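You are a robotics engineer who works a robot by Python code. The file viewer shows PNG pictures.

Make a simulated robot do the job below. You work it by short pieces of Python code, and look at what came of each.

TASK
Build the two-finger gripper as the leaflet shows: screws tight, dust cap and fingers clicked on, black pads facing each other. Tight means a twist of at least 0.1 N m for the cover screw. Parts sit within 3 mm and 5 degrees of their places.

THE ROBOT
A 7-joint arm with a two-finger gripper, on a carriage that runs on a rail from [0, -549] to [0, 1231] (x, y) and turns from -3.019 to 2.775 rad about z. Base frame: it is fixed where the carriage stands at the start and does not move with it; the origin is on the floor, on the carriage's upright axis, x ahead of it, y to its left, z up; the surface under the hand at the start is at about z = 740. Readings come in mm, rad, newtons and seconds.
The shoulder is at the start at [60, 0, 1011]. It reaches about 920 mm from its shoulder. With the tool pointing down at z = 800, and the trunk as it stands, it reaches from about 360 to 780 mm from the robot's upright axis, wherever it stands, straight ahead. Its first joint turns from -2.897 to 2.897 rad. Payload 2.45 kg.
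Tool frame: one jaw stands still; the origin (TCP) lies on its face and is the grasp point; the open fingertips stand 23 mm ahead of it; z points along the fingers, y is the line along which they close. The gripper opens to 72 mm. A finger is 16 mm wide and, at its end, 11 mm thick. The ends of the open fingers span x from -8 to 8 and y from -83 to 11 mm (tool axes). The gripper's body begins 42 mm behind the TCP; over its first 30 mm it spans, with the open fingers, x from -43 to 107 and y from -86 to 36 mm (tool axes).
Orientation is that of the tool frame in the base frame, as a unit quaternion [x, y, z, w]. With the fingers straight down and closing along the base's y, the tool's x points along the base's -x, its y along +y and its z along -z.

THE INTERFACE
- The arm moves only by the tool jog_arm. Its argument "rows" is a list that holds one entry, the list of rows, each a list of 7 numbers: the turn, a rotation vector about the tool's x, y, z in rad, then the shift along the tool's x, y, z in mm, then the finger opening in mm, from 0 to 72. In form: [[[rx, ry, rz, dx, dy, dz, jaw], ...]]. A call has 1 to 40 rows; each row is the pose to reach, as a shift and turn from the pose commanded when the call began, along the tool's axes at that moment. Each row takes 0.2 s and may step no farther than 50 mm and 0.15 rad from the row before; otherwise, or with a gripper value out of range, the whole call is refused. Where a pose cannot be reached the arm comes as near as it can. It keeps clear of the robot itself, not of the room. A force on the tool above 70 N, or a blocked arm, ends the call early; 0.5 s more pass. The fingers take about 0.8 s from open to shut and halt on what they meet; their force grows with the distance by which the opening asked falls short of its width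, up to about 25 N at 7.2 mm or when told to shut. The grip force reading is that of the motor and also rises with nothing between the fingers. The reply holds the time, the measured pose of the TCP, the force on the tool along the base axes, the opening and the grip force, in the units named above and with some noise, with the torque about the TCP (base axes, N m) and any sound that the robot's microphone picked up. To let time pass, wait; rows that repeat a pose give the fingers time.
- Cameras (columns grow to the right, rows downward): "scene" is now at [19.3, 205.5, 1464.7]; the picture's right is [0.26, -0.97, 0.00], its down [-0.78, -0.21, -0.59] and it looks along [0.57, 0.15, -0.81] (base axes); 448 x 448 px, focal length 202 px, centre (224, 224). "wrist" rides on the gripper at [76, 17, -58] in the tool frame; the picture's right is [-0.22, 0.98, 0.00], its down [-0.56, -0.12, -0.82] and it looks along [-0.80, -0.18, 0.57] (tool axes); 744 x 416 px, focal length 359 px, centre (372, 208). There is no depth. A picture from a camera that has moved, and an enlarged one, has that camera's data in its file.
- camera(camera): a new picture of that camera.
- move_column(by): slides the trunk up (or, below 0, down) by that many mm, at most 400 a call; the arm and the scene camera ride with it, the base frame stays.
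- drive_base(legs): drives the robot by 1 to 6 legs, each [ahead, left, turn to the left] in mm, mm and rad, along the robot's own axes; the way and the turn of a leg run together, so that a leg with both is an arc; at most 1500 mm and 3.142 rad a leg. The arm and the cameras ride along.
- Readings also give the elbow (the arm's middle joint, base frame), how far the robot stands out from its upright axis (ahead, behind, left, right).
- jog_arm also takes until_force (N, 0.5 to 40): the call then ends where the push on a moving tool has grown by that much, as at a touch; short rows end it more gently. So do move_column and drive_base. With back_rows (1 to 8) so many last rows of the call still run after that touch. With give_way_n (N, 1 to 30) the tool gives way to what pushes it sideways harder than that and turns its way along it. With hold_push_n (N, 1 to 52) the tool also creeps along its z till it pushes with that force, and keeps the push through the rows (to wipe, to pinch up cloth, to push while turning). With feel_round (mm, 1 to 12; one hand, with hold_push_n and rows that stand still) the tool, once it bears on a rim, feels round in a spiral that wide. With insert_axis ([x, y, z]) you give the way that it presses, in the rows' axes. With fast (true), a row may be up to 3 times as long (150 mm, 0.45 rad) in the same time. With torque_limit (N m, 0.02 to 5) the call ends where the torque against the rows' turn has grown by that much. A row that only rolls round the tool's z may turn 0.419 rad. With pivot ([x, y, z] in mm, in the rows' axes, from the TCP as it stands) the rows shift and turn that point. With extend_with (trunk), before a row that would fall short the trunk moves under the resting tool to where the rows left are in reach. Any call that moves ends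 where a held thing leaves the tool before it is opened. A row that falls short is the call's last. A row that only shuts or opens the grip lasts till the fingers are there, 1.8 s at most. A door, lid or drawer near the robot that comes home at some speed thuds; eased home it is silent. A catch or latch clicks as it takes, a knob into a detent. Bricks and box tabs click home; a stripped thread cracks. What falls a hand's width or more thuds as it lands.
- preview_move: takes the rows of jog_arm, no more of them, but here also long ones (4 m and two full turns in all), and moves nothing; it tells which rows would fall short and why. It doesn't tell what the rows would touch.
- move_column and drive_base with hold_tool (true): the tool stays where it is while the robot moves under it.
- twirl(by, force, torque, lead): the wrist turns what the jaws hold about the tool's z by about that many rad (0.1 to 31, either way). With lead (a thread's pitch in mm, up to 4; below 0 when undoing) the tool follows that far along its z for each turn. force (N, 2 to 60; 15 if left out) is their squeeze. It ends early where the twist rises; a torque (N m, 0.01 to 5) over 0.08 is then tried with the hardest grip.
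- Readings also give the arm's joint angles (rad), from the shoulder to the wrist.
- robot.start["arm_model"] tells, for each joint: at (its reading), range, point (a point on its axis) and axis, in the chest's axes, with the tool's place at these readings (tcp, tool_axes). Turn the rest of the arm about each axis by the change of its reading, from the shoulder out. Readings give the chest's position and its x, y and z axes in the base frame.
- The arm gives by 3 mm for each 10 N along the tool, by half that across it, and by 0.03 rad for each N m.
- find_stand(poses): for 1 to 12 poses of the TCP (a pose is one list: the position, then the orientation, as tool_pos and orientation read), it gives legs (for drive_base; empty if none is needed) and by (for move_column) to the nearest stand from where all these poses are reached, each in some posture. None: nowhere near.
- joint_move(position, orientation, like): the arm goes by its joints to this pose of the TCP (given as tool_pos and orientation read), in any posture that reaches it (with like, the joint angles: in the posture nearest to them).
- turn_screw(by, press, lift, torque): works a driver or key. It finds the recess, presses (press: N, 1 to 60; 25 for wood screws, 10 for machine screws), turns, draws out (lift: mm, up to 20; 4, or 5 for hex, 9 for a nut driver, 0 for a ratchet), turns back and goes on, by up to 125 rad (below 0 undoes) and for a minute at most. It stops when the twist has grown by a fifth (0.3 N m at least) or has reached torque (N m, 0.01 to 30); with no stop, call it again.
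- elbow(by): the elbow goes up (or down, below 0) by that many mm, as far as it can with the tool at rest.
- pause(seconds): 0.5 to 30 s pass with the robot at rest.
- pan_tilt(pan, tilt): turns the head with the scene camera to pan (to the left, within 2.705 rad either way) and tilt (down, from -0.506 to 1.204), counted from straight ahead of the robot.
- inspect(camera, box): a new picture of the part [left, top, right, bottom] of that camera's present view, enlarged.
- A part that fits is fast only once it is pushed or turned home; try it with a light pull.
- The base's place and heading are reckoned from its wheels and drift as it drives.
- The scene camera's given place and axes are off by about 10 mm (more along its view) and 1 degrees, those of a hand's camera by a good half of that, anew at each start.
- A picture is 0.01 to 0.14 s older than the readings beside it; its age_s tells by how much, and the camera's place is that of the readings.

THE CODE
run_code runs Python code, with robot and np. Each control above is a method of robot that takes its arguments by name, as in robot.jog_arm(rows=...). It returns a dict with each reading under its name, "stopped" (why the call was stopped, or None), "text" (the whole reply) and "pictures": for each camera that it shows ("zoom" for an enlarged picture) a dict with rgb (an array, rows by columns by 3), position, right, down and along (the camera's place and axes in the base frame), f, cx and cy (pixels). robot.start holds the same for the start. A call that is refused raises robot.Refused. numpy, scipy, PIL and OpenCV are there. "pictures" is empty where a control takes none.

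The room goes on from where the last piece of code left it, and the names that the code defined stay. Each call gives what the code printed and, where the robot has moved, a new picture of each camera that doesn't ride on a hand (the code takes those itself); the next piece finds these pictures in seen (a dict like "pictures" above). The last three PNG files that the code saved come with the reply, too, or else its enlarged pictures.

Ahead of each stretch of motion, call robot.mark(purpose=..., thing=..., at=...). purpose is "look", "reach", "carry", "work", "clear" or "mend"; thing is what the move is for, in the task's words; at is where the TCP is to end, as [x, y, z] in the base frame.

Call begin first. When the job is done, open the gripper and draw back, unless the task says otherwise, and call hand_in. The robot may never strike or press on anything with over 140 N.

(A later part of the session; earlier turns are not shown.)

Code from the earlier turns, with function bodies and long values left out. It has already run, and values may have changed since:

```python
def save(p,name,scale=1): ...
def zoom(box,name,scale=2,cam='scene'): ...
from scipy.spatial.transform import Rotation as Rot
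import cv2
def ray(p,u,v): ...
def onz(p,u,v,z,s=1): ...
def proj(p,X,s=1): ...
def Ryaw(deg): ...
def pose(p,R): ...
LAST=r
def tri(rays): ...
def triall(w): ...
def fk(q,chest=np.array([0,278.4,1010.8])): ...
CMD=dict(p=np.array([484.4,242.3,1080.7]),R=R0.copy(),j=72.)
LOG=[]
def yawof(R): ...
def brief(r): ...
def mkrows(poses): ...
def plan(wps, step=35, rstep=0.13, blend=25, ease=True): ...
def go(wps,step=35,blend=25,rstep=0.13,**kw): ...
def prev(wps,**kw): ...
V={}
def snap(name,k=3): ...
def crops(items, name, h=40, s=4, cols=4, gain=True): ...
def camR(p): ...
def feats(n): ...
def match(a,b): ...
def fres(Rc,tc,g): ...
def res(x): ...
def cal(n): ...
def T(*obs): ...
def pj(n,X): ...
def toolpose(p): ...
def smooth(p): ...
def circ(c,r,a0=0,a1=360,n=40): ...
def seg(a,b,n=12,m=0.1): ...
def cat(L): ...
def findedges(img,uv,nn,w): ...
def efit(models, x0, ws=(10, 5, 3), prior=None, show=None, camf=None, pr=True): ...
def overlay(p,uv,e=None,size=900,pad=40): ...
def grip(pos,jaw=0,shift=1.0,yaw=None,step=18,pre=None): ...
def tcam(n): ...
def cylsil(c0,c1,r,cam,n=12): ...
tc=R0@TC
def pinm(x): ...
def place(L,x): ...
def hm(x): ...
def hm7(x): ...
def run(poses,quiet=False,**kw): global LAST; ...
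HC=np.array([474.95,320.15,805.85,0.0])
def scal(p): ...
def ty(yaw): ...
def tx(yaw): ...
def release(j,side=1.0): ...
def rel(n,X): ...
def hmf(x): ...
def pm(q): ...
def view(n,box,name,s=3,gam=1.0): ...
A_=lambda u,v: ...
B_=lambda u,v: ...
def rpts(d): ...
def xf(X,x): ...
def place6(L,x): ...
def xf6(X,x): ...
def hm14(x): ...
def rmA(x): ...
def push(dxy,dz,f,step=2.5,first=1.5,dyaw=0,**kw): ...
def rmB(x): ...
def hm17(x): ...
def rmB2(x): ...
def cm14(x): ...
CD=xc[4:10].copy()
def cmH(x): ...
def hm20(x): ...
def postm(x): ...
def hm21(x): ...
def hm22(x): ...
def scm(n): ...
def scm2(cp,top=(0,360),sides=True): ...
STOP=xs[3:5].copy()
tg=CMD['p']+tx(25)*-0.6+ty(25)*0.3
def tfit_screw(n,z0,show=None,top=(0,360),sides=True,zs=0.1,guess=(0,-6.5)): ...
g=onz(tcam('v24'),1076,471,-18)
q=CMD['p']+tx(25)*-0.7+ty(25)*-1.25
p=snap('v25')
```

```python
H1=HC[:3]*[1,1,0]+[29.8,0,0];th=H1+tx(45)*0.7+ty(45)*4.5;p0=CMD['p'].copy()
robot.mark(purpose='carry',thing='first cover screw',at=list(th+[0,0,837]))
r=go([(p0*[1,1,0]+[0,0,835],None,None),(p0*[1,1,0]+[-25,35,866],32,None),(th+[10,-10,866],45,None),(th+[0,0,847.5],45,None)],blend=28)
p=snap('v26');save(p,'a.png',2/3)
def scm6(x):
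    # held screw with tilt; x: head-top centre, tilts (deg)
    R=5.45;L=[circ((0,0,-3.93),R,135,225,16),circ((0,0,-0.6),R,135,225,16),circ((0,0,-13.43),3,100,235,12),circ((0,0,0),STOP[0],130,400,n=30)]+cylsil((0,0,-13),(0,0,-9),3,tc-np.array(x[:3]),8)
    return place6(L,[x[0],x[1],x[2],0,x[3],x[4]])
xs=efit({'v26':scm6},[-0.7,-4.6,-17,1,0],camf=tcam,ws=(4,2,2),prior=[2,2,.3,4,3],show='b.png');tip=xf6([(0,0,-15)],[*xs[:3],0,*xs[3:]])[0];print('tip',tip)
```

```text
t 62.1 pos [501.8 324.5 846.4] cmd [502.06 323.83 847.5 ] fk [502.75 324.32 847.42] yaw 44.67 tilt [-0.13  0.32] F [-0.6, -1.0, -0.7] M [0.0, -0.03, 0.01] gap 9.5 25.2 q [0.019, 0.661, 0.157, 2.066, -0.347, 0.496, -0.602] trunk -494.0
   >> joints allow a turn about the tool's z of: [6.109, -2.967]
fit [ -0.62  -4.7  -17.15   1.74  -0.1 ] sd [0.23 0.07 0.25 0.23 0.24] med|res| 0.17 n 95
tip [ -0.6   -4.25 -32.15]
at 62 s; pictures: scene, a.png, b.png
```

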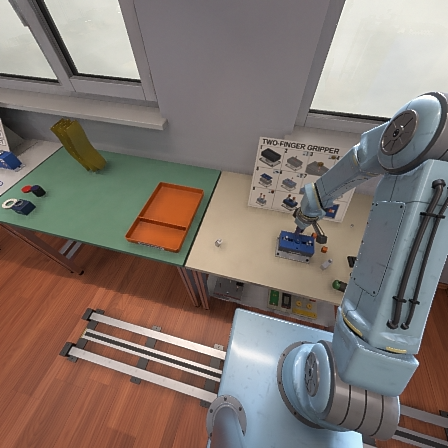

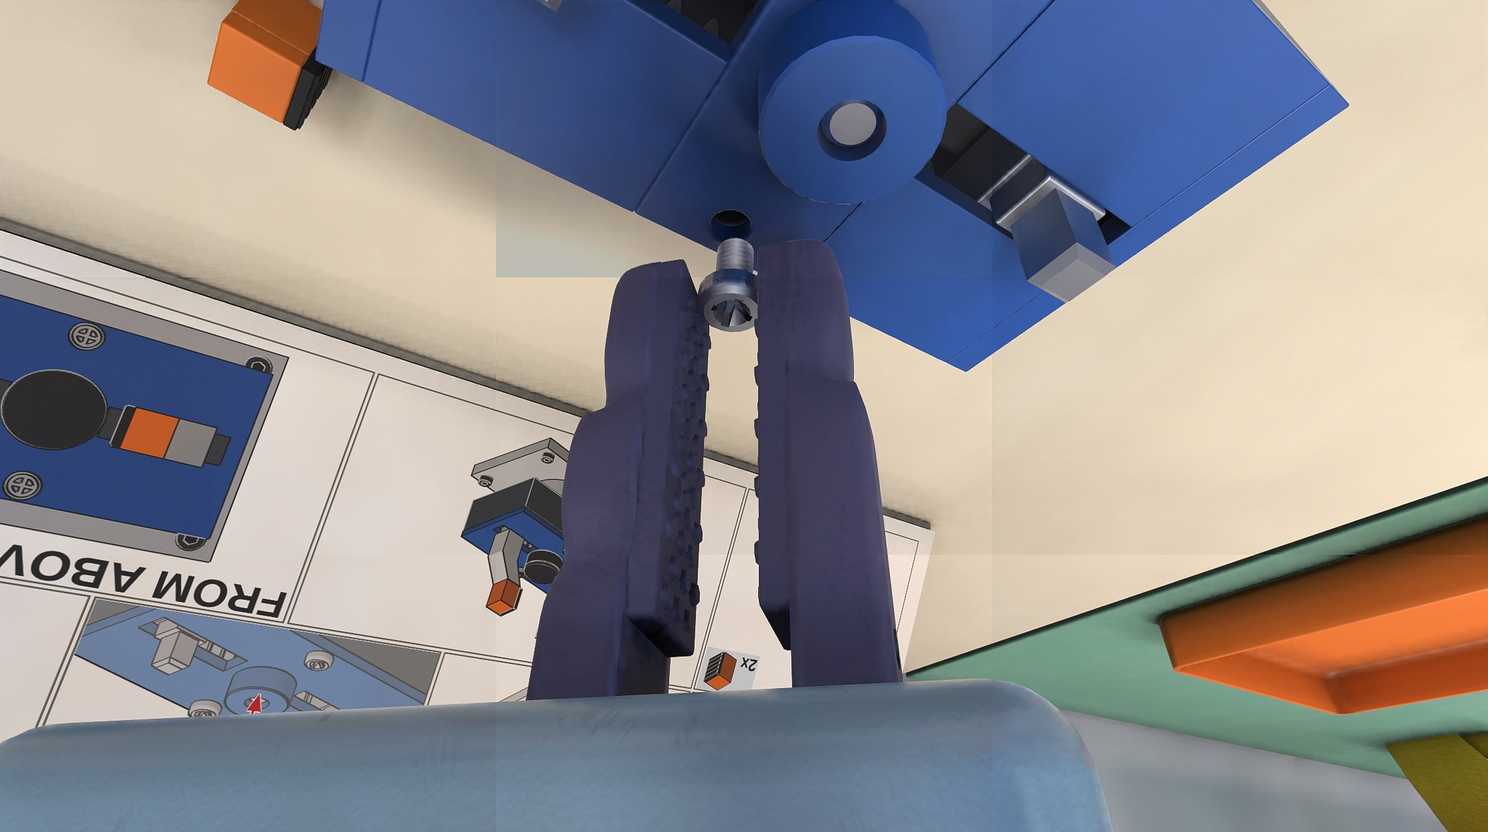

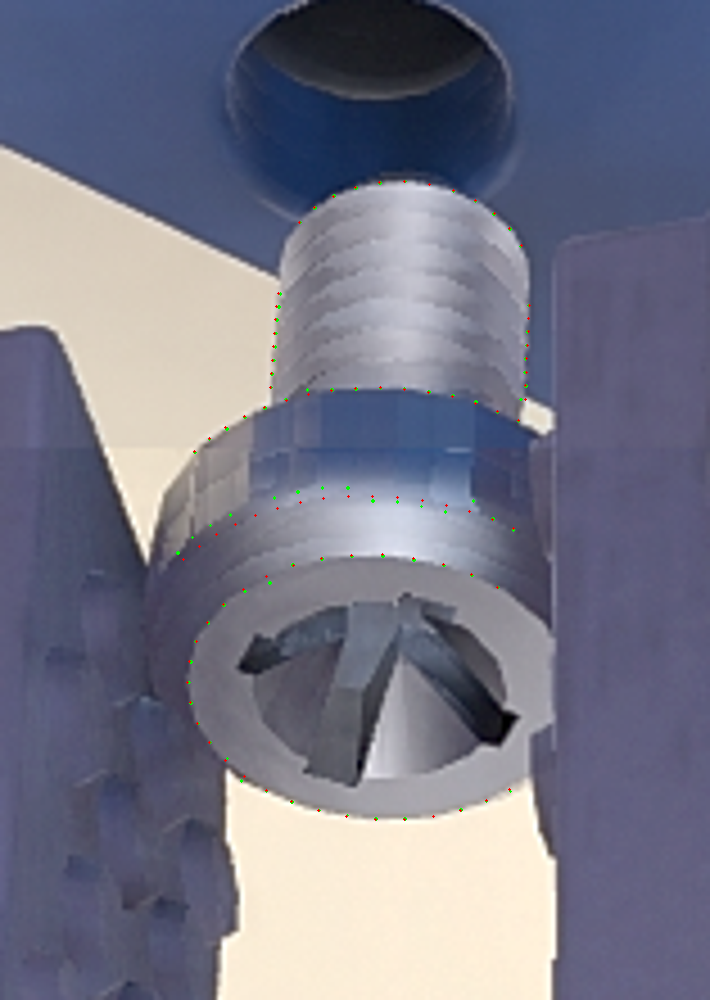

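```python
def fmask(n,gap,extra=None):
    m=np.zeros((1248,2232),np.uint8);c=tcam(n)
    for y0,y1 in ((-1,14),(-gap-14,-gap+1)):
        P=np.array([(x,y,z) for x in (-9,9) for y in (y0,y1) for z in (-24,40)]);cv2.fillConvexPoly(m,cv2.convexHull(proj(c,P).astype(np.int32)),1)
    if extra is not None: cv2.fillConvexPoly(m,cv2.convexHull(proj(c,np.array(extra)).astype(np.int32)),1)
    m[1010:]=1;return m
def box(x,y,z): return [(a,b,c) for a in x for b in y for c in z]
def masked(fn,x0,cam,m):
    uv=proj(cam,fn(np.array(x0,float))[0]);ok=(uv[:,0]>8)&(uv[:,0]<2224)&(uv[:,1]>8)&(uv[:,1]<1240)
    ok[ok]=m[uv[ok,1].astype(int),uv[ok,0].astype(int)]==0
    return lambda x:tuple(a[ok] for a in fn(x))
def covfit(n,gap,extra=None,show=None,boss=True,pr=True):
    t,R,hb,rh,rs,sw=CD;cam=cal(n);cp=cam['position']-HC[:3]
    def fn(x):
        L=[seg((36,-62,t),(36,62,t),40,.02),seg((-36,-62,t),(36,-62,t),24,.04),seg((-36,62,t),(36,62,t),24,.04),seg((-36,-62,0 if cp[0]<-50 else t),(-36,62,0 if cp[0]<-50 else t),40,.02)]
        if boss: L+=[circ((0,0,hb),rh,n=24)]
        return place(L,x)
    x=efit({n:masked(fn,HC,cam,fmask(n,gap,extra))},HC,ws=(12,6,3),show=show,prior=[3,3,2,.5],pr=pr);return x
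xcv=covfit('v26',10,box((-7,7),(-11,1),(-33,-16)),show='a.png')
hole=rel('v26',xf(np.array([30,0,CD[0]]),xcv));print(hole,rel('v26',xcv))
efit({'v26':lambda x:circ((x[0],x[1],hole[2]),x[2],100,250)},[hole[0],hole[1],3.5],camf=tcam,ws=(5,3))
efit({'v26':lambda x:circ((x[0],x[1],hole[2]-4.7),3.45,-55,30)},[hole[0],hole[1]],camf=tcam,ws=(5,3))
pin=efit({'v26':lambda x:circ(x,3)},[*xcv[:2],819.9],ws=(8,3),prior=[2,2,.1]);print(pin-xcv[:3])
```

```text
fit [474.84 320.11 806.02  -0.05] sd [0.03 0.03 0.05 0.03] med|res| 0.30 n 89
[ -1.28  -5.11 -36.08] [-22.57  16.03 -40.8 ]
fit [-1.4  -5.08  3.43] sd [0.1  0.04 0.07] med|res| 0.10 n 40
fit [-1.08 -5.09] sd [0.03 0.07] med|res| 0.11 n 40
fit [475.02 320.62 819.91] sd [0.05 0.05 0.1 ] med|res| 0.08 n 43
[ 0.18  0.5  13.89]
at 62 s; pictures: a.png
```

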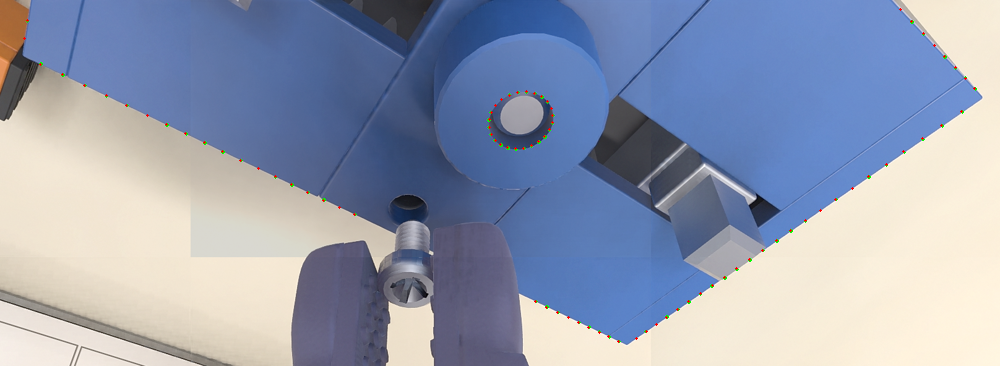

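```python
d=tx(45)*-0.5+ty(45)*-0.65
r=push(d,13,2.5,step=1.5,first=1.5)
p=snap('v27');save(p,'a.png',2/3)
xs=efit({'v27':scm6},xs,camf=tcam,ws=(4,2,2),prior=[2,2,.3,4,3],show='b.png')
xcv=covfit('v27',10,box((-7,7),(-11,1),(-33,-16)));hole=rel('v27',xf(np.array([30,0,CD[0]]),xcv));print(hole,'head top over cover',xs[2]-hole[2])
```

```text
t 63.5 pos [502.8 324.2 843.6] cmd [502.17 323.01 834.5 ] fk [502.75 323.25 843.34] yaw 44.67 tilt [-0.13  0.32] F [0.4, -0.3, 0.1] M [0.02, -0.03, -0.02] gap 9.5 24.5 q [0.019, 0.67, 0.154, 2.066, -0.347, 0.487, -0.599] trunk -494.0
   >> joints allow a turn about the tool's z of: [6.109, -2.967]
   >> stopped in row 5: the force on the tool changed by as much as was asked; the commanded pose now lies on the row's line, as far along as the tool got
resync [502.17 323.01 843.43]
fit [ -0.61  -4.71 -17.17   1.67  -0.02] sd [0.19 0.06 0.2  0.22 0.24] med|res| 0.14 n 95
fit [474.78 320.06 806.22   0.02] sd [0.03 0.03 0.04 0.03] med|res| 0.34 n 90
[ -0.71  -4.1  -32.54] head top over cover 15.366236424667942
at 63 s; pictures: scene, a.png, b.png
```

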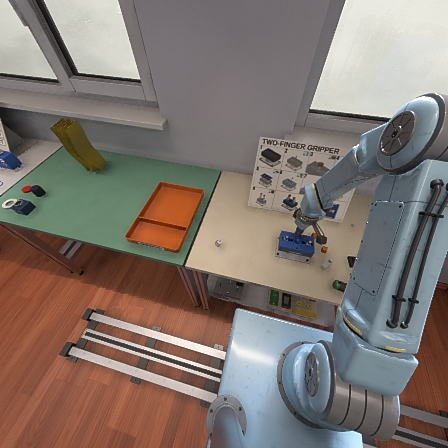

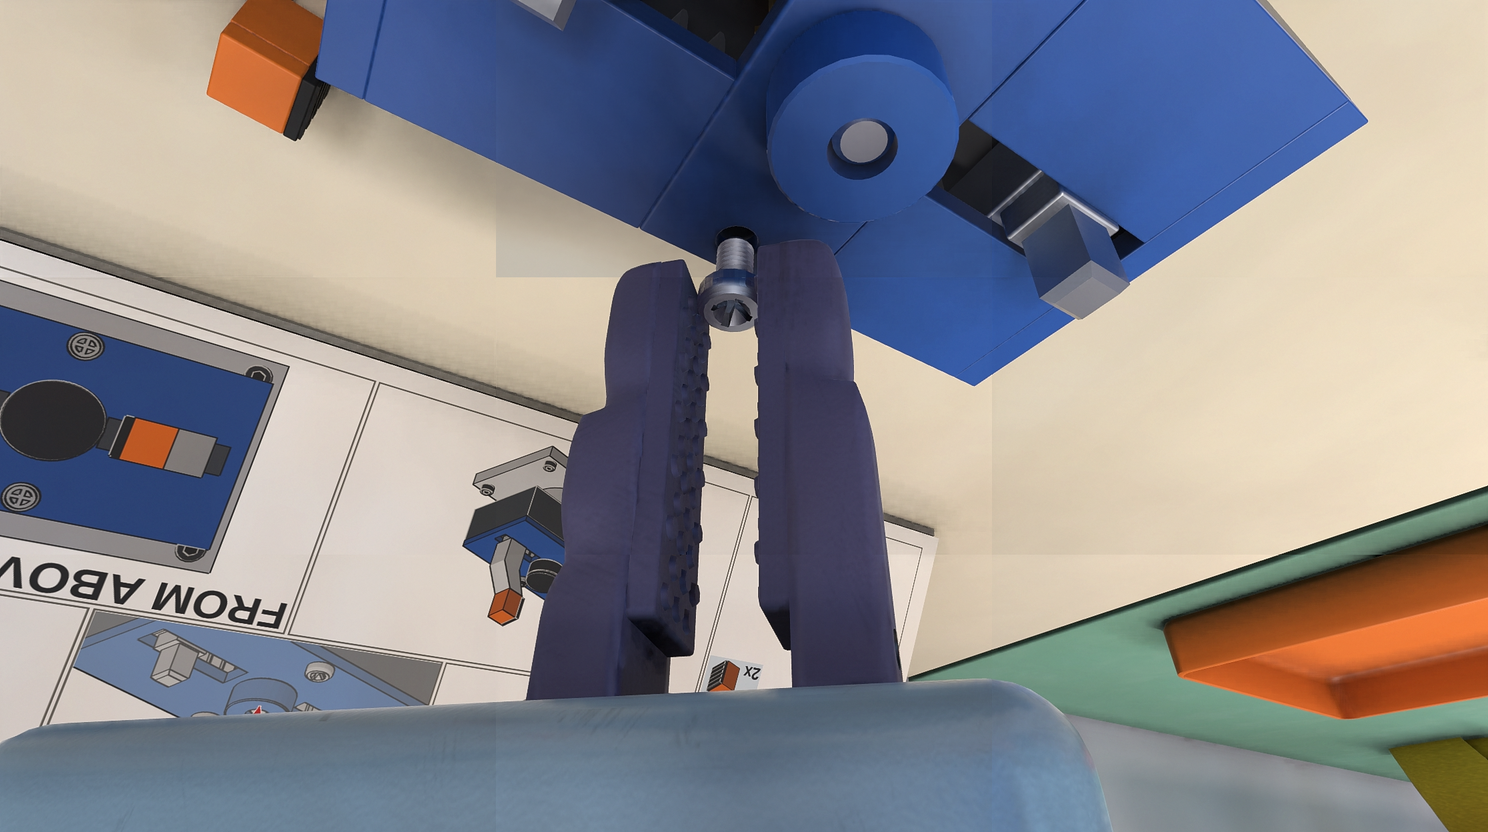

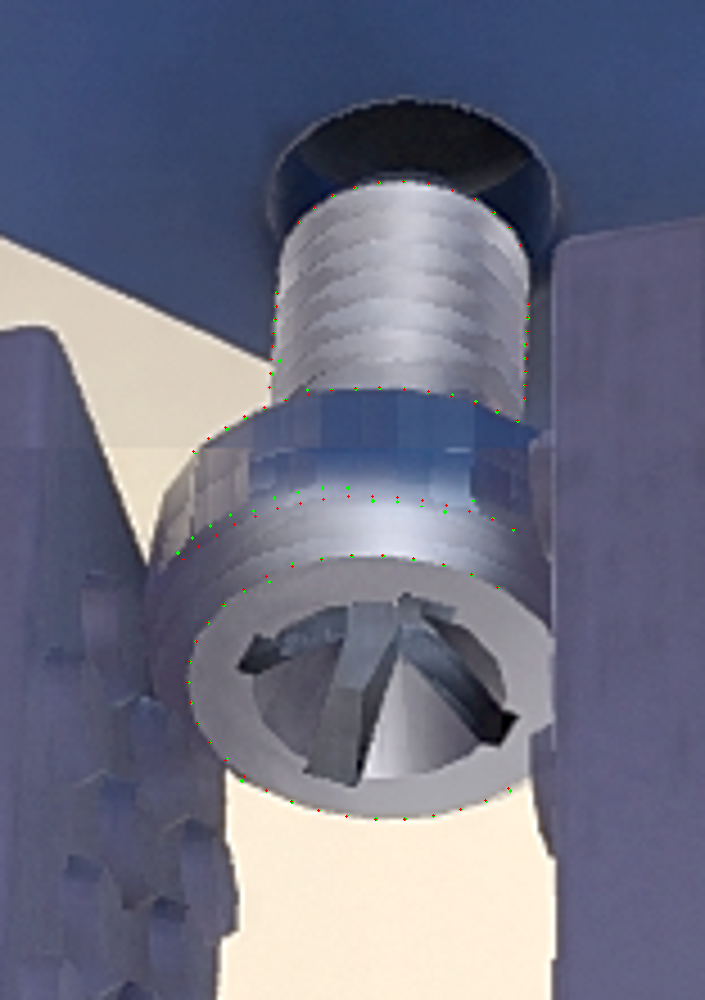

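```python
d=tx(45)*-0.75+ty(45)*0.4
r=push(d,9,2.5,step=1.5,first=-0.2)
p=snap('v28');save(p,'a.png',2/3)
xs=efit({'v28':scm6},xs,camf=tcam,ws=(4,2,2),prior=[2,2,.3,4,3],show='b.png')
xcv=covfit('v28',10,box((-7,7),(-11,1),(-33,-16)));hole=rel('v28',xf(np.array([30,0,CD[0]]),xcv));print(hole,'head top over cover',-17.85-hole[2])
```

```text
t 65.3 pos [502.1 323.6 838.9] cmd [501.36 322.77 834.43] fk [501.2  323.2  838.27] yaw 44.67 tilt [-0.13  0.32] F [-0.8, 1.1, 1.4] M [0.04, 0.03, 0.0] gap 9.5 25.2 q [0.016, 0.679, 0.15, 2.072, -0.346, 0.469, -0.592] trunk -494.0
   >> joints allow a turn about the tool's z of: [6.109, -2.967]
   >> stopped in row 7: the force on the tool changed by as much as was asked; the commanded pose now lies on the row's line, as far along as the tool got
resync [501.36 322.77 838.48]
fit [ -0.64  -4.58 -17.12   0.14   0.35] sd [0.26 0.08 0.26 0.31 0.51] med|res| 0.18 n 80
fit [474.68 319.91 806.31   0.05] sd [0.02 0.03 0.04 0.03] med|res| 0.29 n 89
[  0.11  -5.03 -27.26] head top over cover 9.411984722715317
at 65 s; pictures: scene, a.png, b.png
```

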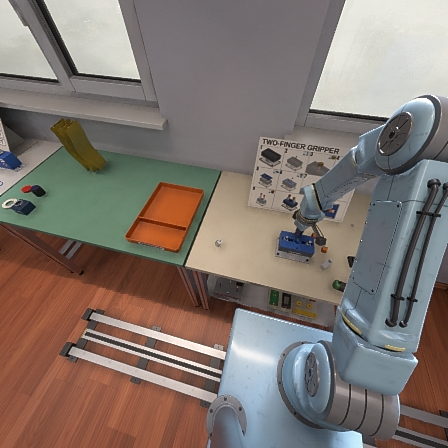

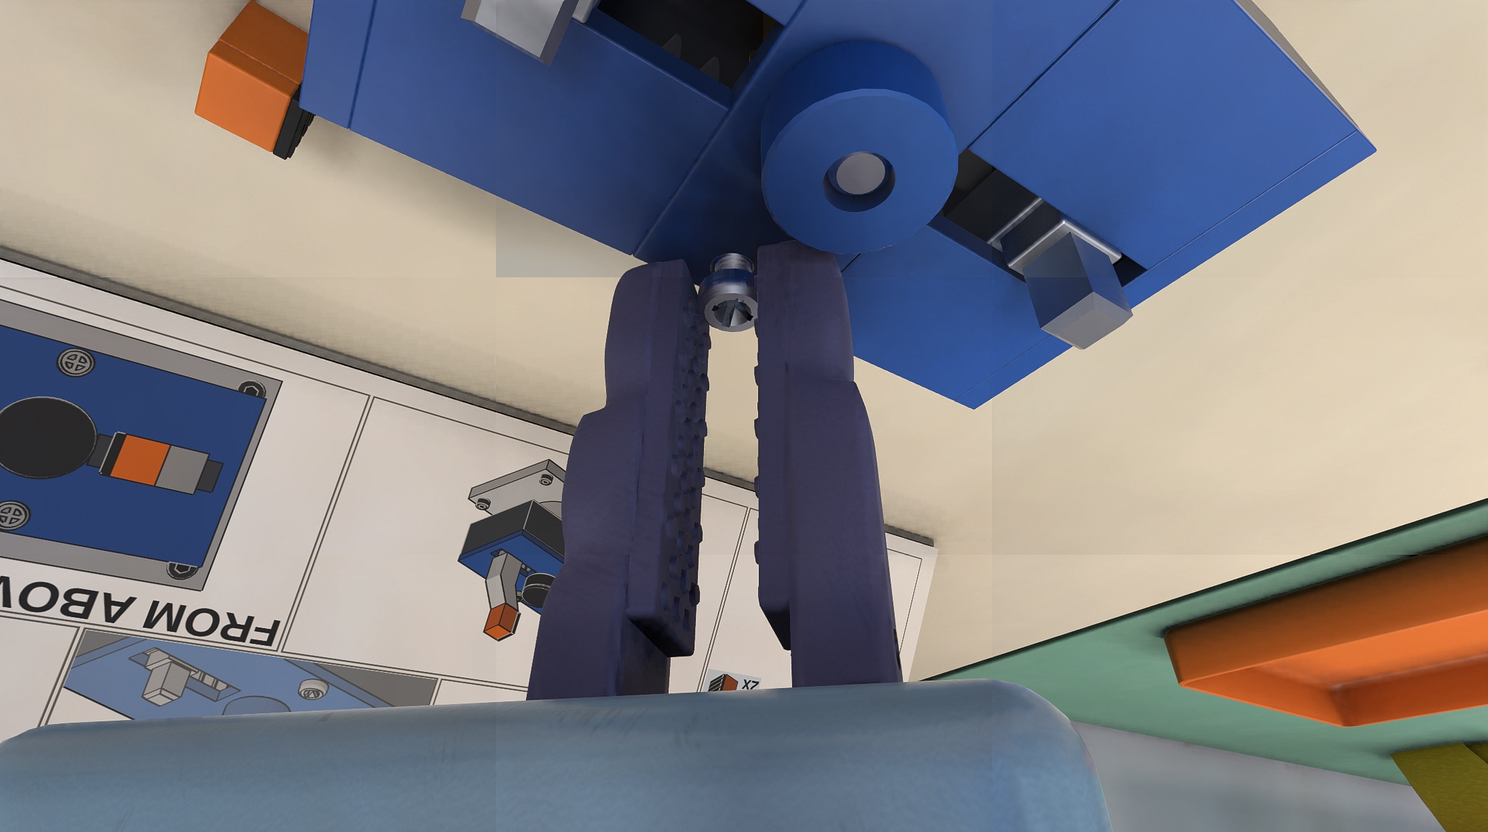

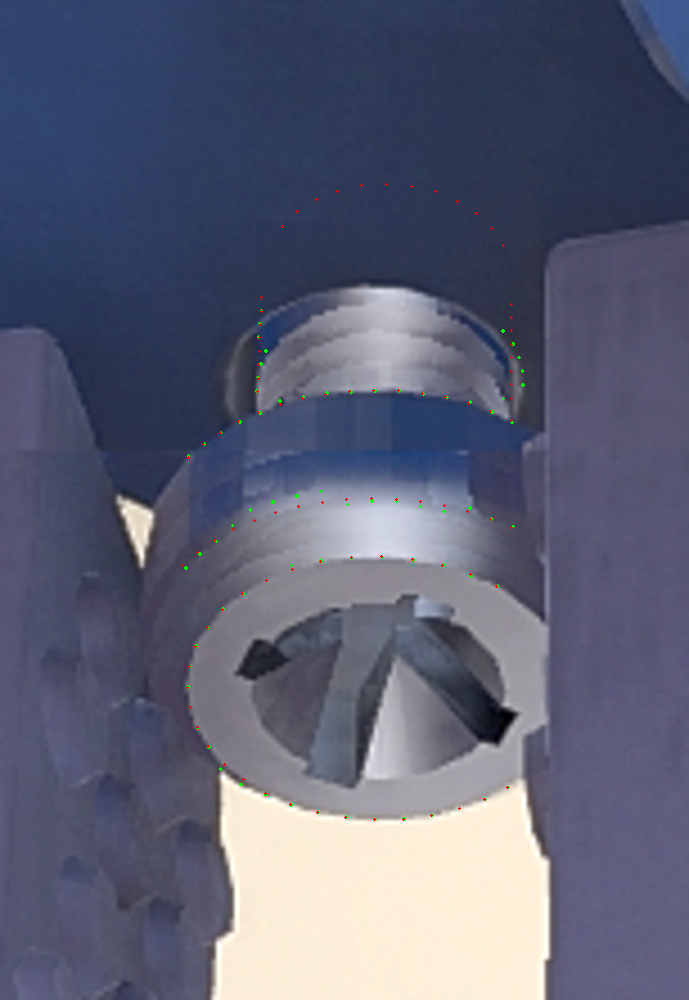

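```python
robot.mark(purpose='work',thing='first cover screw',at=[505,325,834])
def tw(**kw):
    global LAST
    r=robot.twirl(**kw);LAST=r
    pf=fk(r['joint angles']);CMD['p']=(np.array(r['tool_pos'])+2*pf[0])/3;CMD['R']=Ryaw(yawof(Rot.from_quat(r['orientation']).as_matrix()));CMD['j']=r['finger_gap'];brief(r);return r
r=tw(by=1.5,lead=1.0)
p=snap('v29');save(p,'a.png',2/3)
```

```text
t 69.5 pos [509.  324.7 838.5] cmd [508.52 323.84 838.29] fk [508.28 323.42 838.19] yaw -41.11 tilt [0.01 0.36] F [1.1, 3.5, -0.2] M [0.05, -0.03, -0.04] gap 17.5 0.1 q [-0.253, 0.693, -0.204, 2.047, 0.202, 0.501, 0.384] trunk -494.0
   >> mean force: [0.04, 3.45, 0.28]
   >> fingers rolled: 1.501
   >> strokes: 2
at 70 s; pictures: scene, a.png
```

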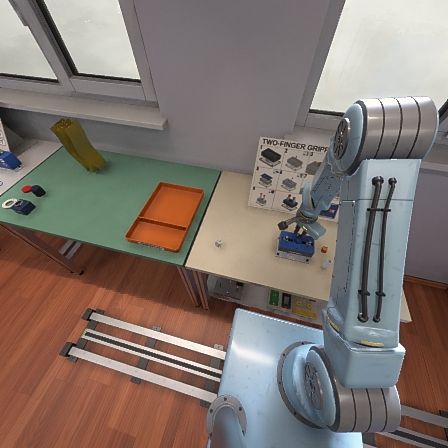

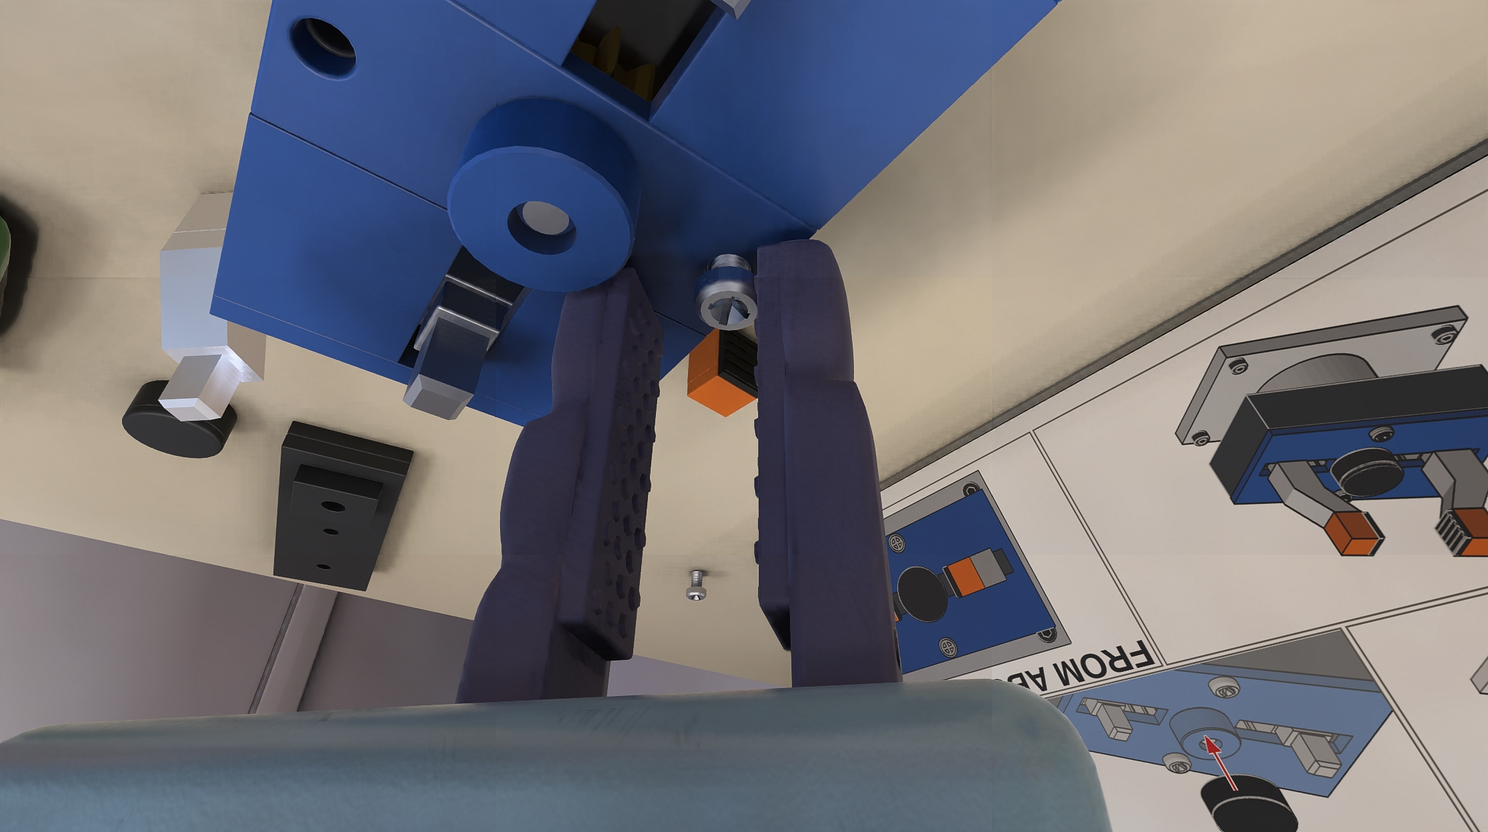

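```python
CMD['p']=np.array([507.9,323.1,838.25]);CMD['R']=Ryaw(-41);CMD['j']=17.5
def runp(poses,piv,quiet=True,**kw):
    # poses of the TCP, sent as rows of a pivot point
    global LAST
    piv=np.array(piv,float);c0=CMD['p']+CMD['R']@piv;rows=[]
    for p,R,j in poses:
        rv=Rot.from_matrix(CMD['R'].T@R).as_rotvec();s=CMD['R'].T@(np.array(p)+R@piv-c0)
        rows.append([round(float(a),5) for a in rv]+[round(float(a),4) for a in s]+[float(j)])
    r=robot.jog_arm(rows=[rows],pivot=[float(a) for a in piv],**kw);LAST=r
    CMD['p'],CMD['R'],CMD['j']=np.array(poses[-1][0],float),poses[-1][1],poses[-1][2]
    if not quiet or r['stopped']: brief(r)
    LOG.append((r,CMD['p'].copy(),CMD['R'].copy()));return r
def at(ax,z,yaw,off,j): return (np.array([ax[0],ax[1],z])+ty(yaw)*off,Ryaw(yaw),j)
def regrip(ax,z,y1=45,op=16,jaw=0):
    y0=yawof(CMD['R']);ps=[]
    if abs(CMD['j']-op)>3: ps.append((CMD['p'].copy(),CMD['R'],op))
    else: op=CMD['j']
    ps.append(at(ax,z,y0,8,op));n=int(np.ceil(abs(y1-y0)/23.5))
    ps+=[at(ax,z,y0+(y1-y0)*i/n,8,op) for i in range(1,n+1)]
    ps+=[at(ax,z,y1,4.9,op),at(ax,z,y1,4.9,jaw)]
    return runp(ps,(0,-8,0))
def stroke(ax,z,y1=-45,n=4,**kw):
    y0=yawof(CMD['R']);return runp([at(ax,z,y0+(y1-y0)*i/n,4.9,CMD['j']) for i in range(1,n+1)],(0,-4.9,0),**kw)
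def line(r): return 't%.1f z%.1f F%s Mz%.2f gap%.1f'%(r['t'],r['tool_pos'][2],r['force'],r['moment'][2],r['finger_gap'])
def extra(r):
    std=('t:','tool_pos','orientation','force:','moment','finger_gap','grasp_force','joint','elbow','trunk travel','robot x','stands out','chest','head pan','mean force')
    return [l for l in r['text'].split('\n') if l.strip() and not l.startswith(std)]
AX=np.array([504.8,319.8]);zc=838.25
for i in range(3):
    zc-=0.2
    a=regrip(AX,zc)
    if a['stopped']: break
    b=stroke(AX,zc);print(line(a),'|',line(b),extra(a),extra(b))
    if b['stopped']: break
p=snap('v30');save(p,'a.png',2/3)
def headh(n,sgn=1,show=None,guess=8):
    xcv=covfit(n,V[n]['r']['finger_gap'],box((-7,7),(-11,1),(-33,-16)),pr=False);hole=rel(n,xf(np.array([30*sgn,0,CD[0]]),xcv));th=rel(n,np.array([xcv[0]+30*sgn,xcv[1],xcv[2]+CD[0]]))
    q=efit({n:lambda x:circ((hole[0],x[0],hole[2]+x[1]),STOP[0]*1.01,130,400)},[hole[1],guess],camf=tcam,ws=(8,4,2),show=show,pr=False)
    print('cover',xcv,'hole',hole,'head y %.2f, top over cover %.2f, fingertips over cover %.2f'%(q[0],q[1],-23-hole[2]));return q[1],hole
headh('v28',guess=9.4);headh('v29',guess=9.2);headh('v30',show='b.png',guess=8.6)
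```

```text
Traceback (most recent call last):
  File "code62", line 32, in <module>
    a=regrip(AX,zc)
  File "code62", line 22, in regrip
    return runp(ps,(0,-8,0))
  File "code62", line 10, in runp
    r=robot.jog_arm(rows=[rows],pivot=[float(a) for a in piv],**kw);LAST=r
Refused: row 2 steps farther than a row can; nothing moved
at 70 s; pictures: scene
```

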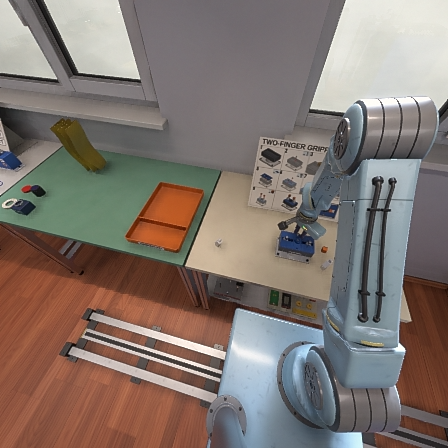

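```python
FR=[0.18,0.44,0.70,0.90,1.0]
def regrip(ax,z,y1=45,op=16):
    y0=yawof(CMD['R']);ps=[]
    if abs(CMD['j']-op)>3: ps.append((CMD['p'].copy(),CMD['R'],op))
    else: op=CMD['j']
    ps.append(at(ax,z,y0+(y1-y0)*0.02,7.8,op))
    ps+=[at(ax,z,y0+(y1-y0)*f,o,op) for f,o in zip([0.22,0.48,0.74,0.94,1],[8,8,8,7.5,5.4])]
    return runp(ps,(0,-8,0),fast=True)
def stroke(ax,z,y1=-45,dz=0.25,jaw=0,**kw):
    y0=yawof(CMD['R']);ps=[(CMD['p'].copy(),CMD['R'],jaw)] if CMD['j']!=jaw else []
    return runp(ps+[at(ax,z-dz*f,y0+(y1-y0)*f,4.9,jaw) for f in FR],(0,-4.9,0),fast=True,**kw)
zc=838.15
for i in range(3):
    a=regrip(AX,zc)
    if a['stopped']: break
    b=stroke(AX,zc);zc-=0.25;print(line(a),'|',line(b),extra(a),extra(b))
    if b['stopped']: break
p=snap('v30');save(p,'a.png',2/3)
def headh(n,sgn=1,show=None,guess=8):
    xcv=covfit(n,V[n]['r']['finger_gap'],box((-7,7),(-11,1),(-33,-16)),pr=False);hole=rel(n,xf(np.array([30*sgn,0,CD[0]]),xcv))
    q=efit({n:lambda x:circ((hole[0],x[0],hole[2]+x[1]),STOP[0]*1.01,130,400)},[hole[1],guess],camf=tcam,ws=(8,4,2),show=show,pr=False)
    print('cover',xcv,'hole',hole,'head y %.2f, top over cover %.2f, fingertips over cover %.2f'%(q[0],q[1],-23-hole[2]));return q[1],hole
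headh('v28',guess=9.4);headh('v29',guess=9.2);headh('v30',show='b.png',guess=8.6)
```

```text
t71.2 z838.4 F[0.1, 0.3, 0.0] Mz0.00 gap17.5 | t73.4 z838.6 F[1.4, -0.8, -0.3] Mz0.02 gap9.5 [] []
t75.5 z837.3 F[0.5, -0.1, -0.8] Mz0.02 gap15.8 | t77.3 z837.6 F[1.1, 2.1, 0.2] Mz0.00 gap9.4 [] []
t79.3 z837.2 F[0.4, -0.2, -0.2] Mz-0.01 gap15.6 | t81.4 z837.1 F[-1.3, 2.5, 0.8] Mz0.00 gap9.9 [] []
cover [474.68 319.91 806.31   0.05] hole [  0.11  -5.03 -27.26] head y -4.77, top over cover 9.41, fingertips over cover 4.26
cover [475.21 319.88 806.21  -0.08] hole [  0.14  -5.57 -27.2 ] head y -5.38, top over cover 8.81, fingertips over cover 4.20
cover [475.12 319.9  806.82  -0.09] hole [  0.54  -5.09 -26.12] head y -4.95, top over cover 8.04, fingertips over cover 3.12
at 81 s; pictures: scene, a.png, b.png
```

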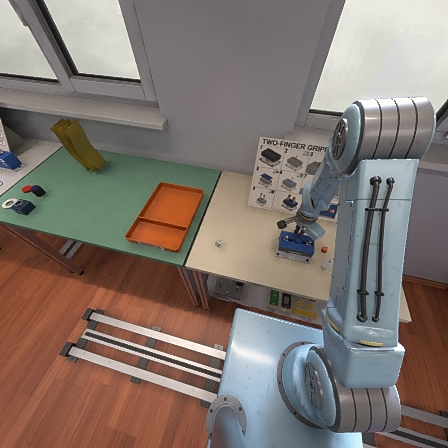

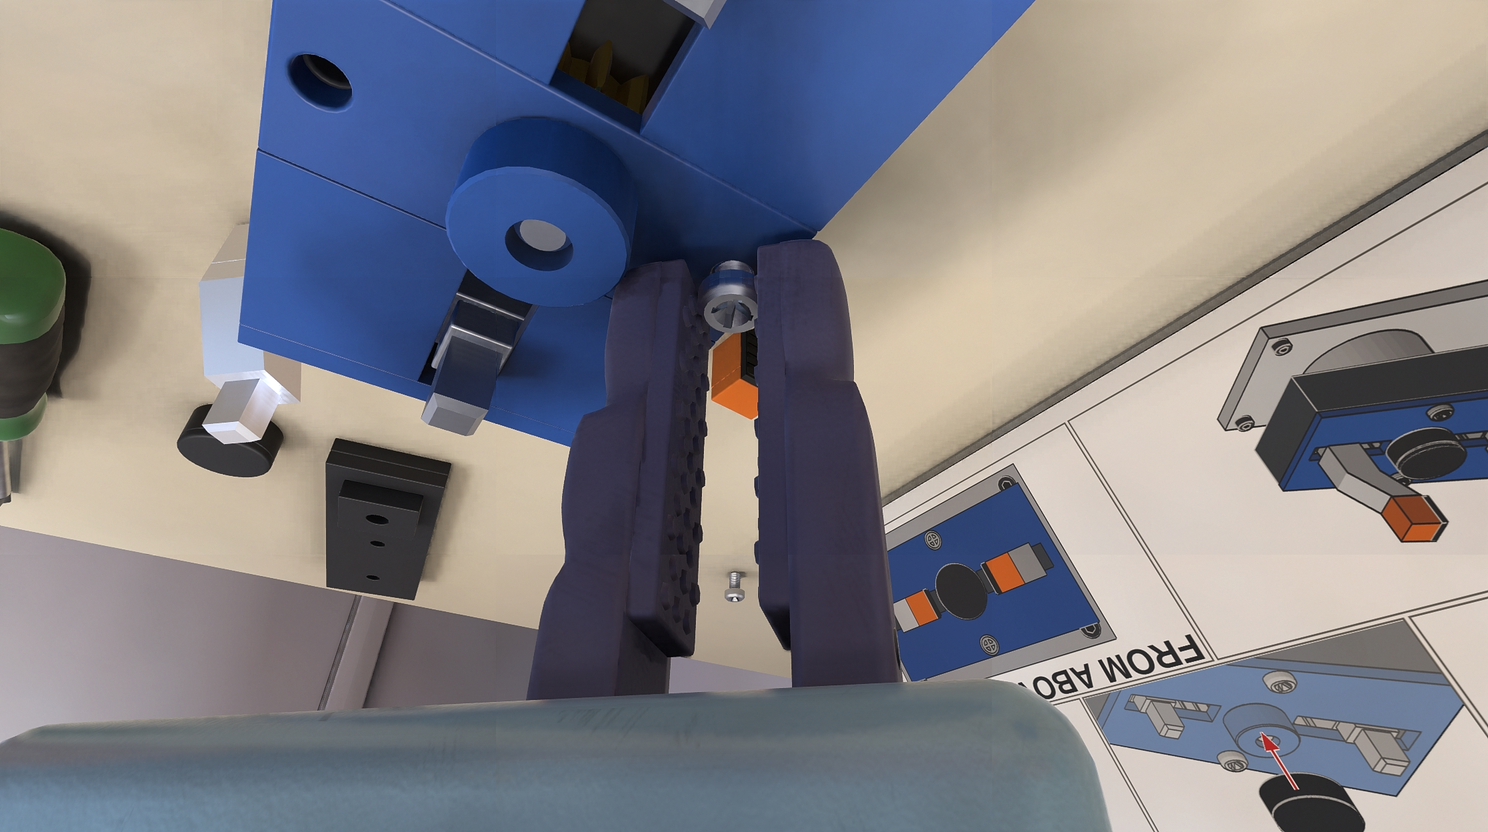

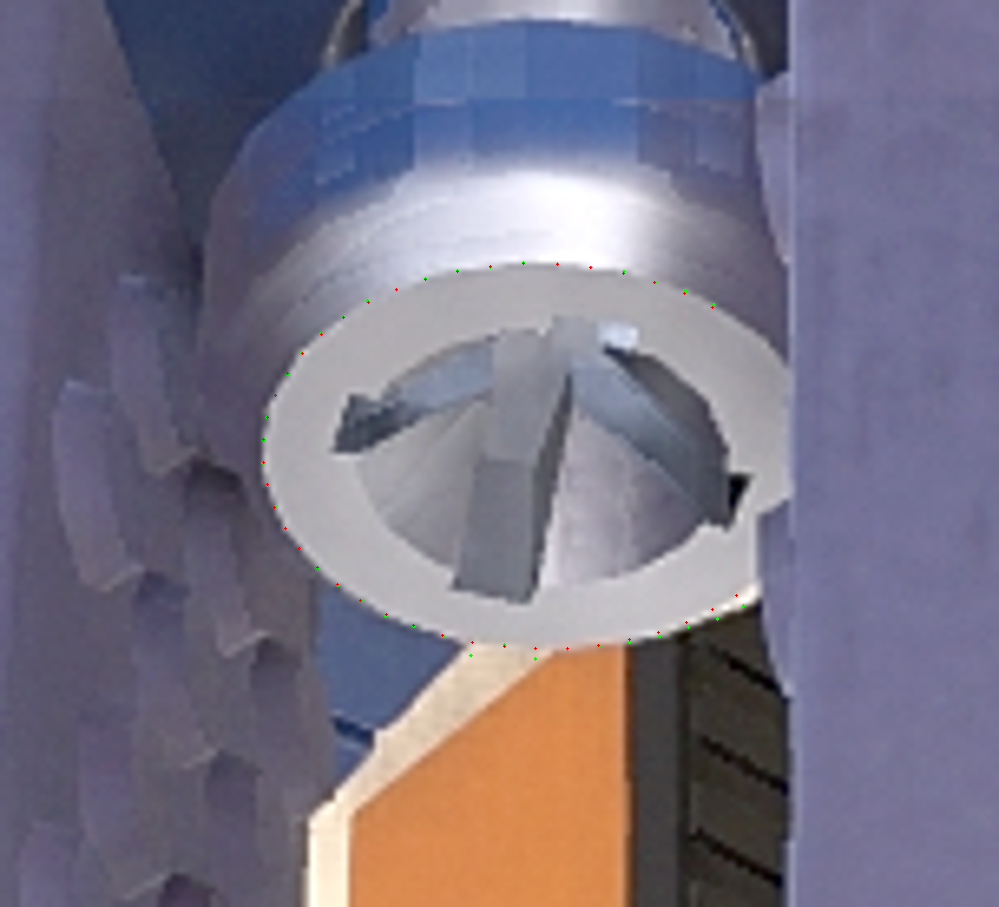

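```python
AX=np.array([504.85,320.0])
def rundown(ax,n,zmin,y0=45,y1=-45):
    global zc
    for i in range(n):
        a=regrip(ax,zc,y0)
        if a['stopped']: break
        dz=min(0.25,zc-zmin);b=stroke(ax,zc,y1,dz);zc-=dz;print(i,line(a),'|',line(b),extra(a),extra(b))
        if b['stopped'] or b['moment'][2]>0.09: break
rundown(AX,15,835.0)
p=snap('v31');save(p,'a.png',2/3);headh('v31',show='b.png',guess=4.3)
```

```text
0 t83.5 z837.5 F[-0.9, -0.5, -0.4] Mz-0.04 gap15.5 | t85.5 z838.0 F[1.6, 0.0, 2.3] Mz0.01 gap9.6 [] []
1 t87.5 z838.3 F[-0.6, 0.2, 0.0] Mz0.02 gap15.7 | t89.6 z837.8 F[0.9, -0.8, 0.6] Mz-0.01 gap9.5 [] []
2 t91.6 z838.0 F[-0.7, 0.0, -0.2] Mz-0.01 gap15.6 | t93.7 z836.4 F[1.3, -0.2, -0.8] Mz0.03 gap9.6 [] []
3 t95.8 z837.1 F[-0.3, 0.1, -0.3] Mz0.01 gap15.5 | t97.8 z836.0 F[-2.8, -1.3, 0.4] Mz0.01 gap9.5 [] []
4 t99.8 z835.8 F[-0.3, -0.2, -0.4] Mz0.00 gap15.5 | t102.0 z835.4 F[1.6, -1.0, 0.8] Mz0.01 gap9.7 [] []
5 t104.1 z836.7 F[-1.0, -0.1, -0.6] Mz-0.01 gap15.5 | t106.0 z835.5 F[-1.5, 0.3, 0.2] Mz0.03 gap9.6 [] []
6 t108.1 z836.2 F[-0.4, 0.5, 1.1] Mz0.00 gap15.5 | t109.9 z836.5 F[1.8, -0.7, 0.1] Mz0.02 gap9.7 [] []
7 t112.0 z836.2 F[-0.4, 0.2, -0.1] Mz0.00 gap15.7 | t113.8 z834.6 F[1.1, -0.4, 0.8] Mz-0.03 gap9.7 [] []
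8 t116.0 z835.6 F[0.7, -0.1, 0.9] Mz0.01 gap15.6 | t117.8 z833.9 F[0.0, 0.9, 0.3] Mz0.00 gap9.7 [] []
9 t119.8 z835.3 F[-0.5, -0.8, 0.6] Mz-0.01 gap15.2 | t121.9 z834.4 F[-0.7, 0.2, -0.3] Mz0.00 gap9.6 [] []
10 t123.9 z834.3 F[-0.5, 0.6, -0.1] Mz0.04 gap15.4 | t125.9 z836.0 F[0.9, -0.7, 0.0] Mz-0.01 gap9.8 [] []
11 t128.0 z834.8 F[-0.3, -0.3, -0.5] Mz0.02 gap15.5 | t130.0 z836.2 F[0.2, 1.7, 0.0] Mz0.02 gap9.5 [] []
12 t132.0 z836.1 F[0.1, 0.0, -0.6] Mz0.01 gap15.5 | t134.0 z835.4 F[0.2, -0.3, 1.0] Mz0.01 gap9.7 [] []
13 t136.0 z836.0 F[0.5, 0.7, 1.0] Mz0.01 gap15.9 | t137.8 z836.6 F[1.0, -0.9, -0.2] Mz0.02 gap8.9 [] []
14 t139.9 z835.5 F[-0.4, -0.6, 0.4] Mz0.01 gap15.8 | t141.8 z835.2 F[0.9, 0.3, 0.5] Mz-0.02 gap9.1 [] []
cover [475.41 320.19 806.21  -0.1 ] hole [  0.5   -4.83 -24.61] head y -4.64, top over cover 4.29, fingertips over cover 1.61
at 142 s; pictures: scene, a.png, b.png
```

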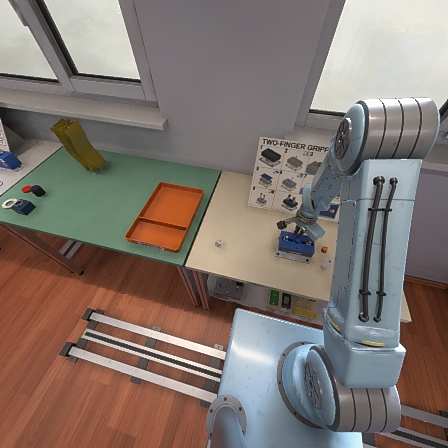

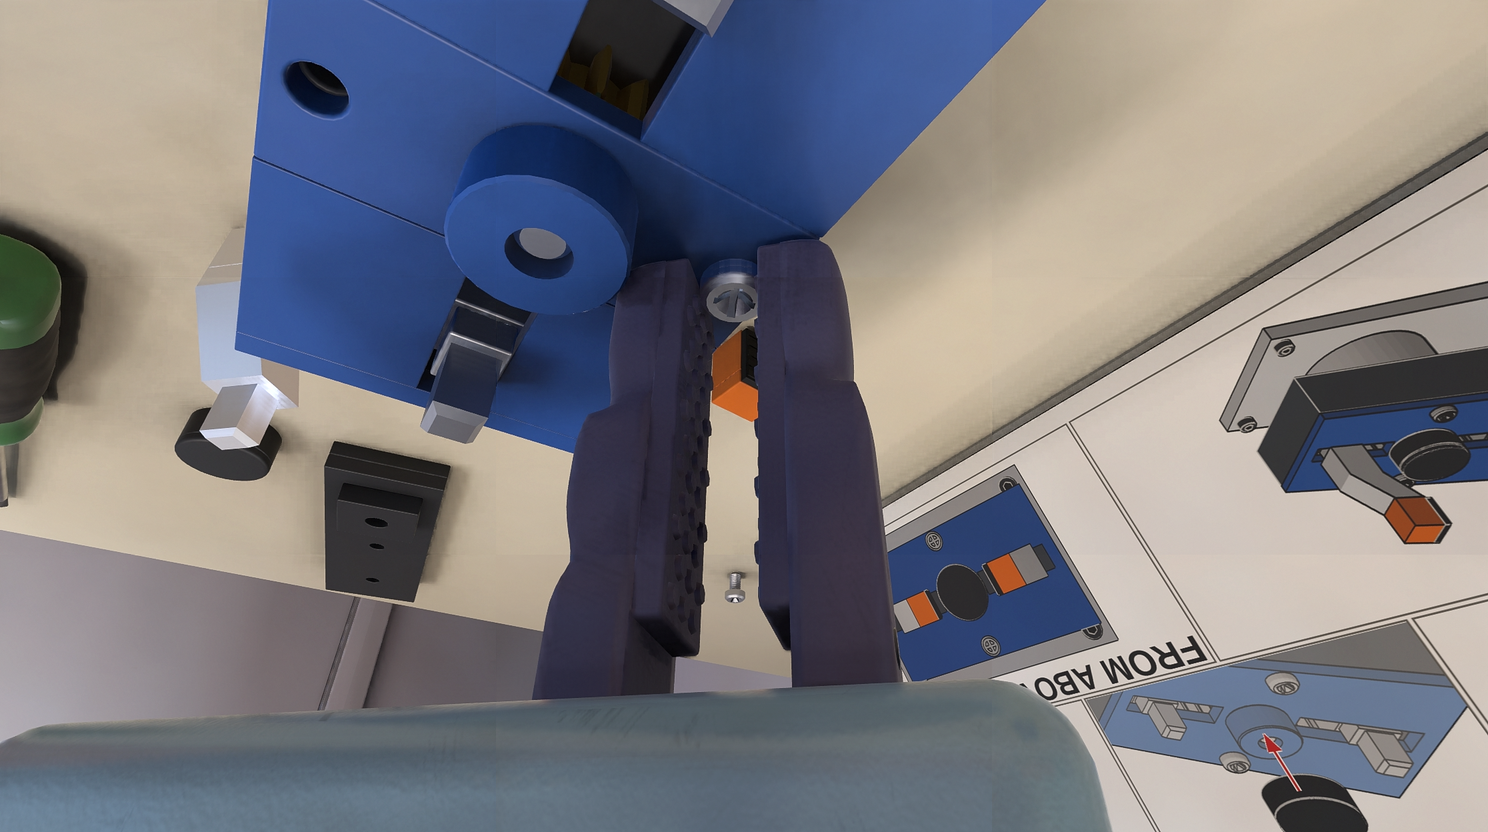

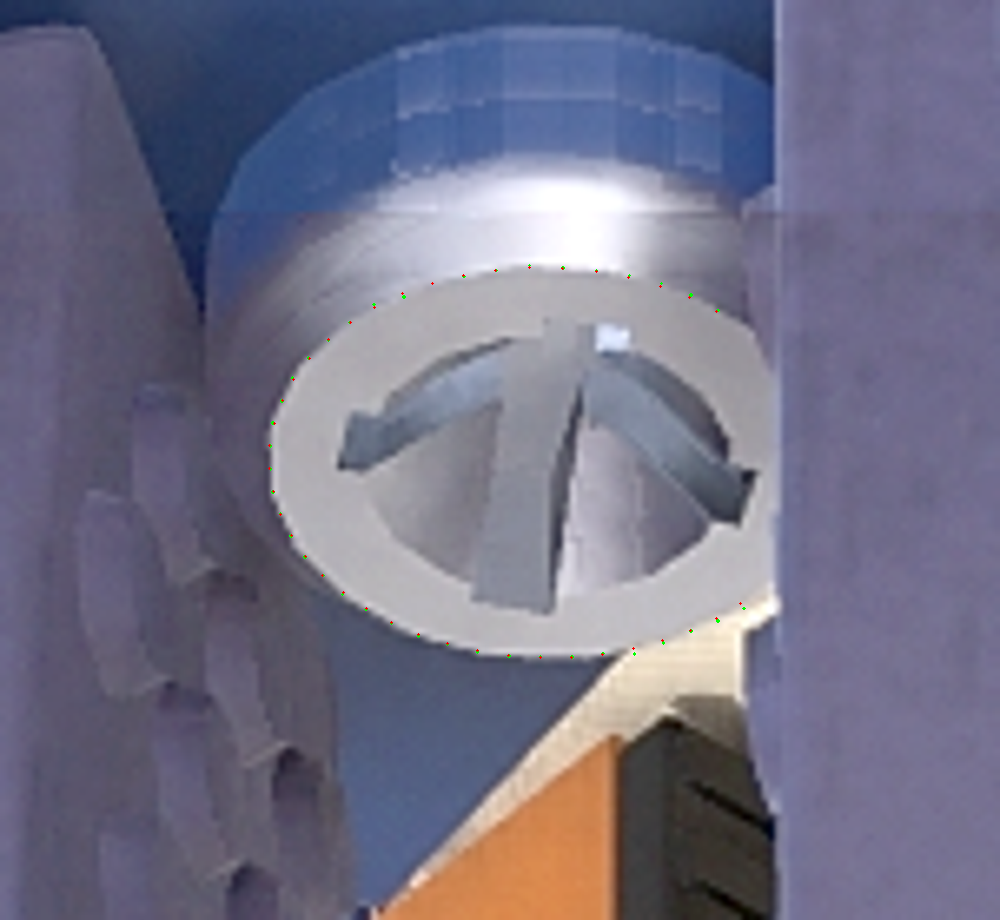

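```python
for n in ('v26','v28','v30','v31'):
    xcv=covfit(n,10,box((-7,7),(-11,1),(-33,-16)),pr=False)
    b=efit({n:lambda x:circ((x[0],x[1],xcv[2]+CD[2]),x[2])},[*xcv[:2],4.4],ws=(5,3),pr=False)
    a=np.degrees(np.arctan2(*(xcv[:3]-cal(n)['position'])[1::-1]))
    pin=efit({n:lambda x:circ((x[0],x[1],xcv[2]+13.9),3,a-110,a+110)},[*xcv[:2]],ws=(8,3),pr=False);print(n,round(a),pin-b[:2],b[:2]-xcv[:2],b[2])
crops([('v31',475,135),('v29',485,75)],'a.png',h=60,s=5)
```

```text
v26 47 [0.15 0.53] [ 0.03 -0.02] 4.429477099702894
v28 47 [0.02 0.56] [ 0.05 -0.03] 4.427739651205789
v30 -80 [-0.02  0.34] [-0.04 -0.02] 4.433478860583208
v31 -80 [-0.02  0.35] [-0.05 -0.04] 4.436179949088346
at 142 s; pictures: a.png
```

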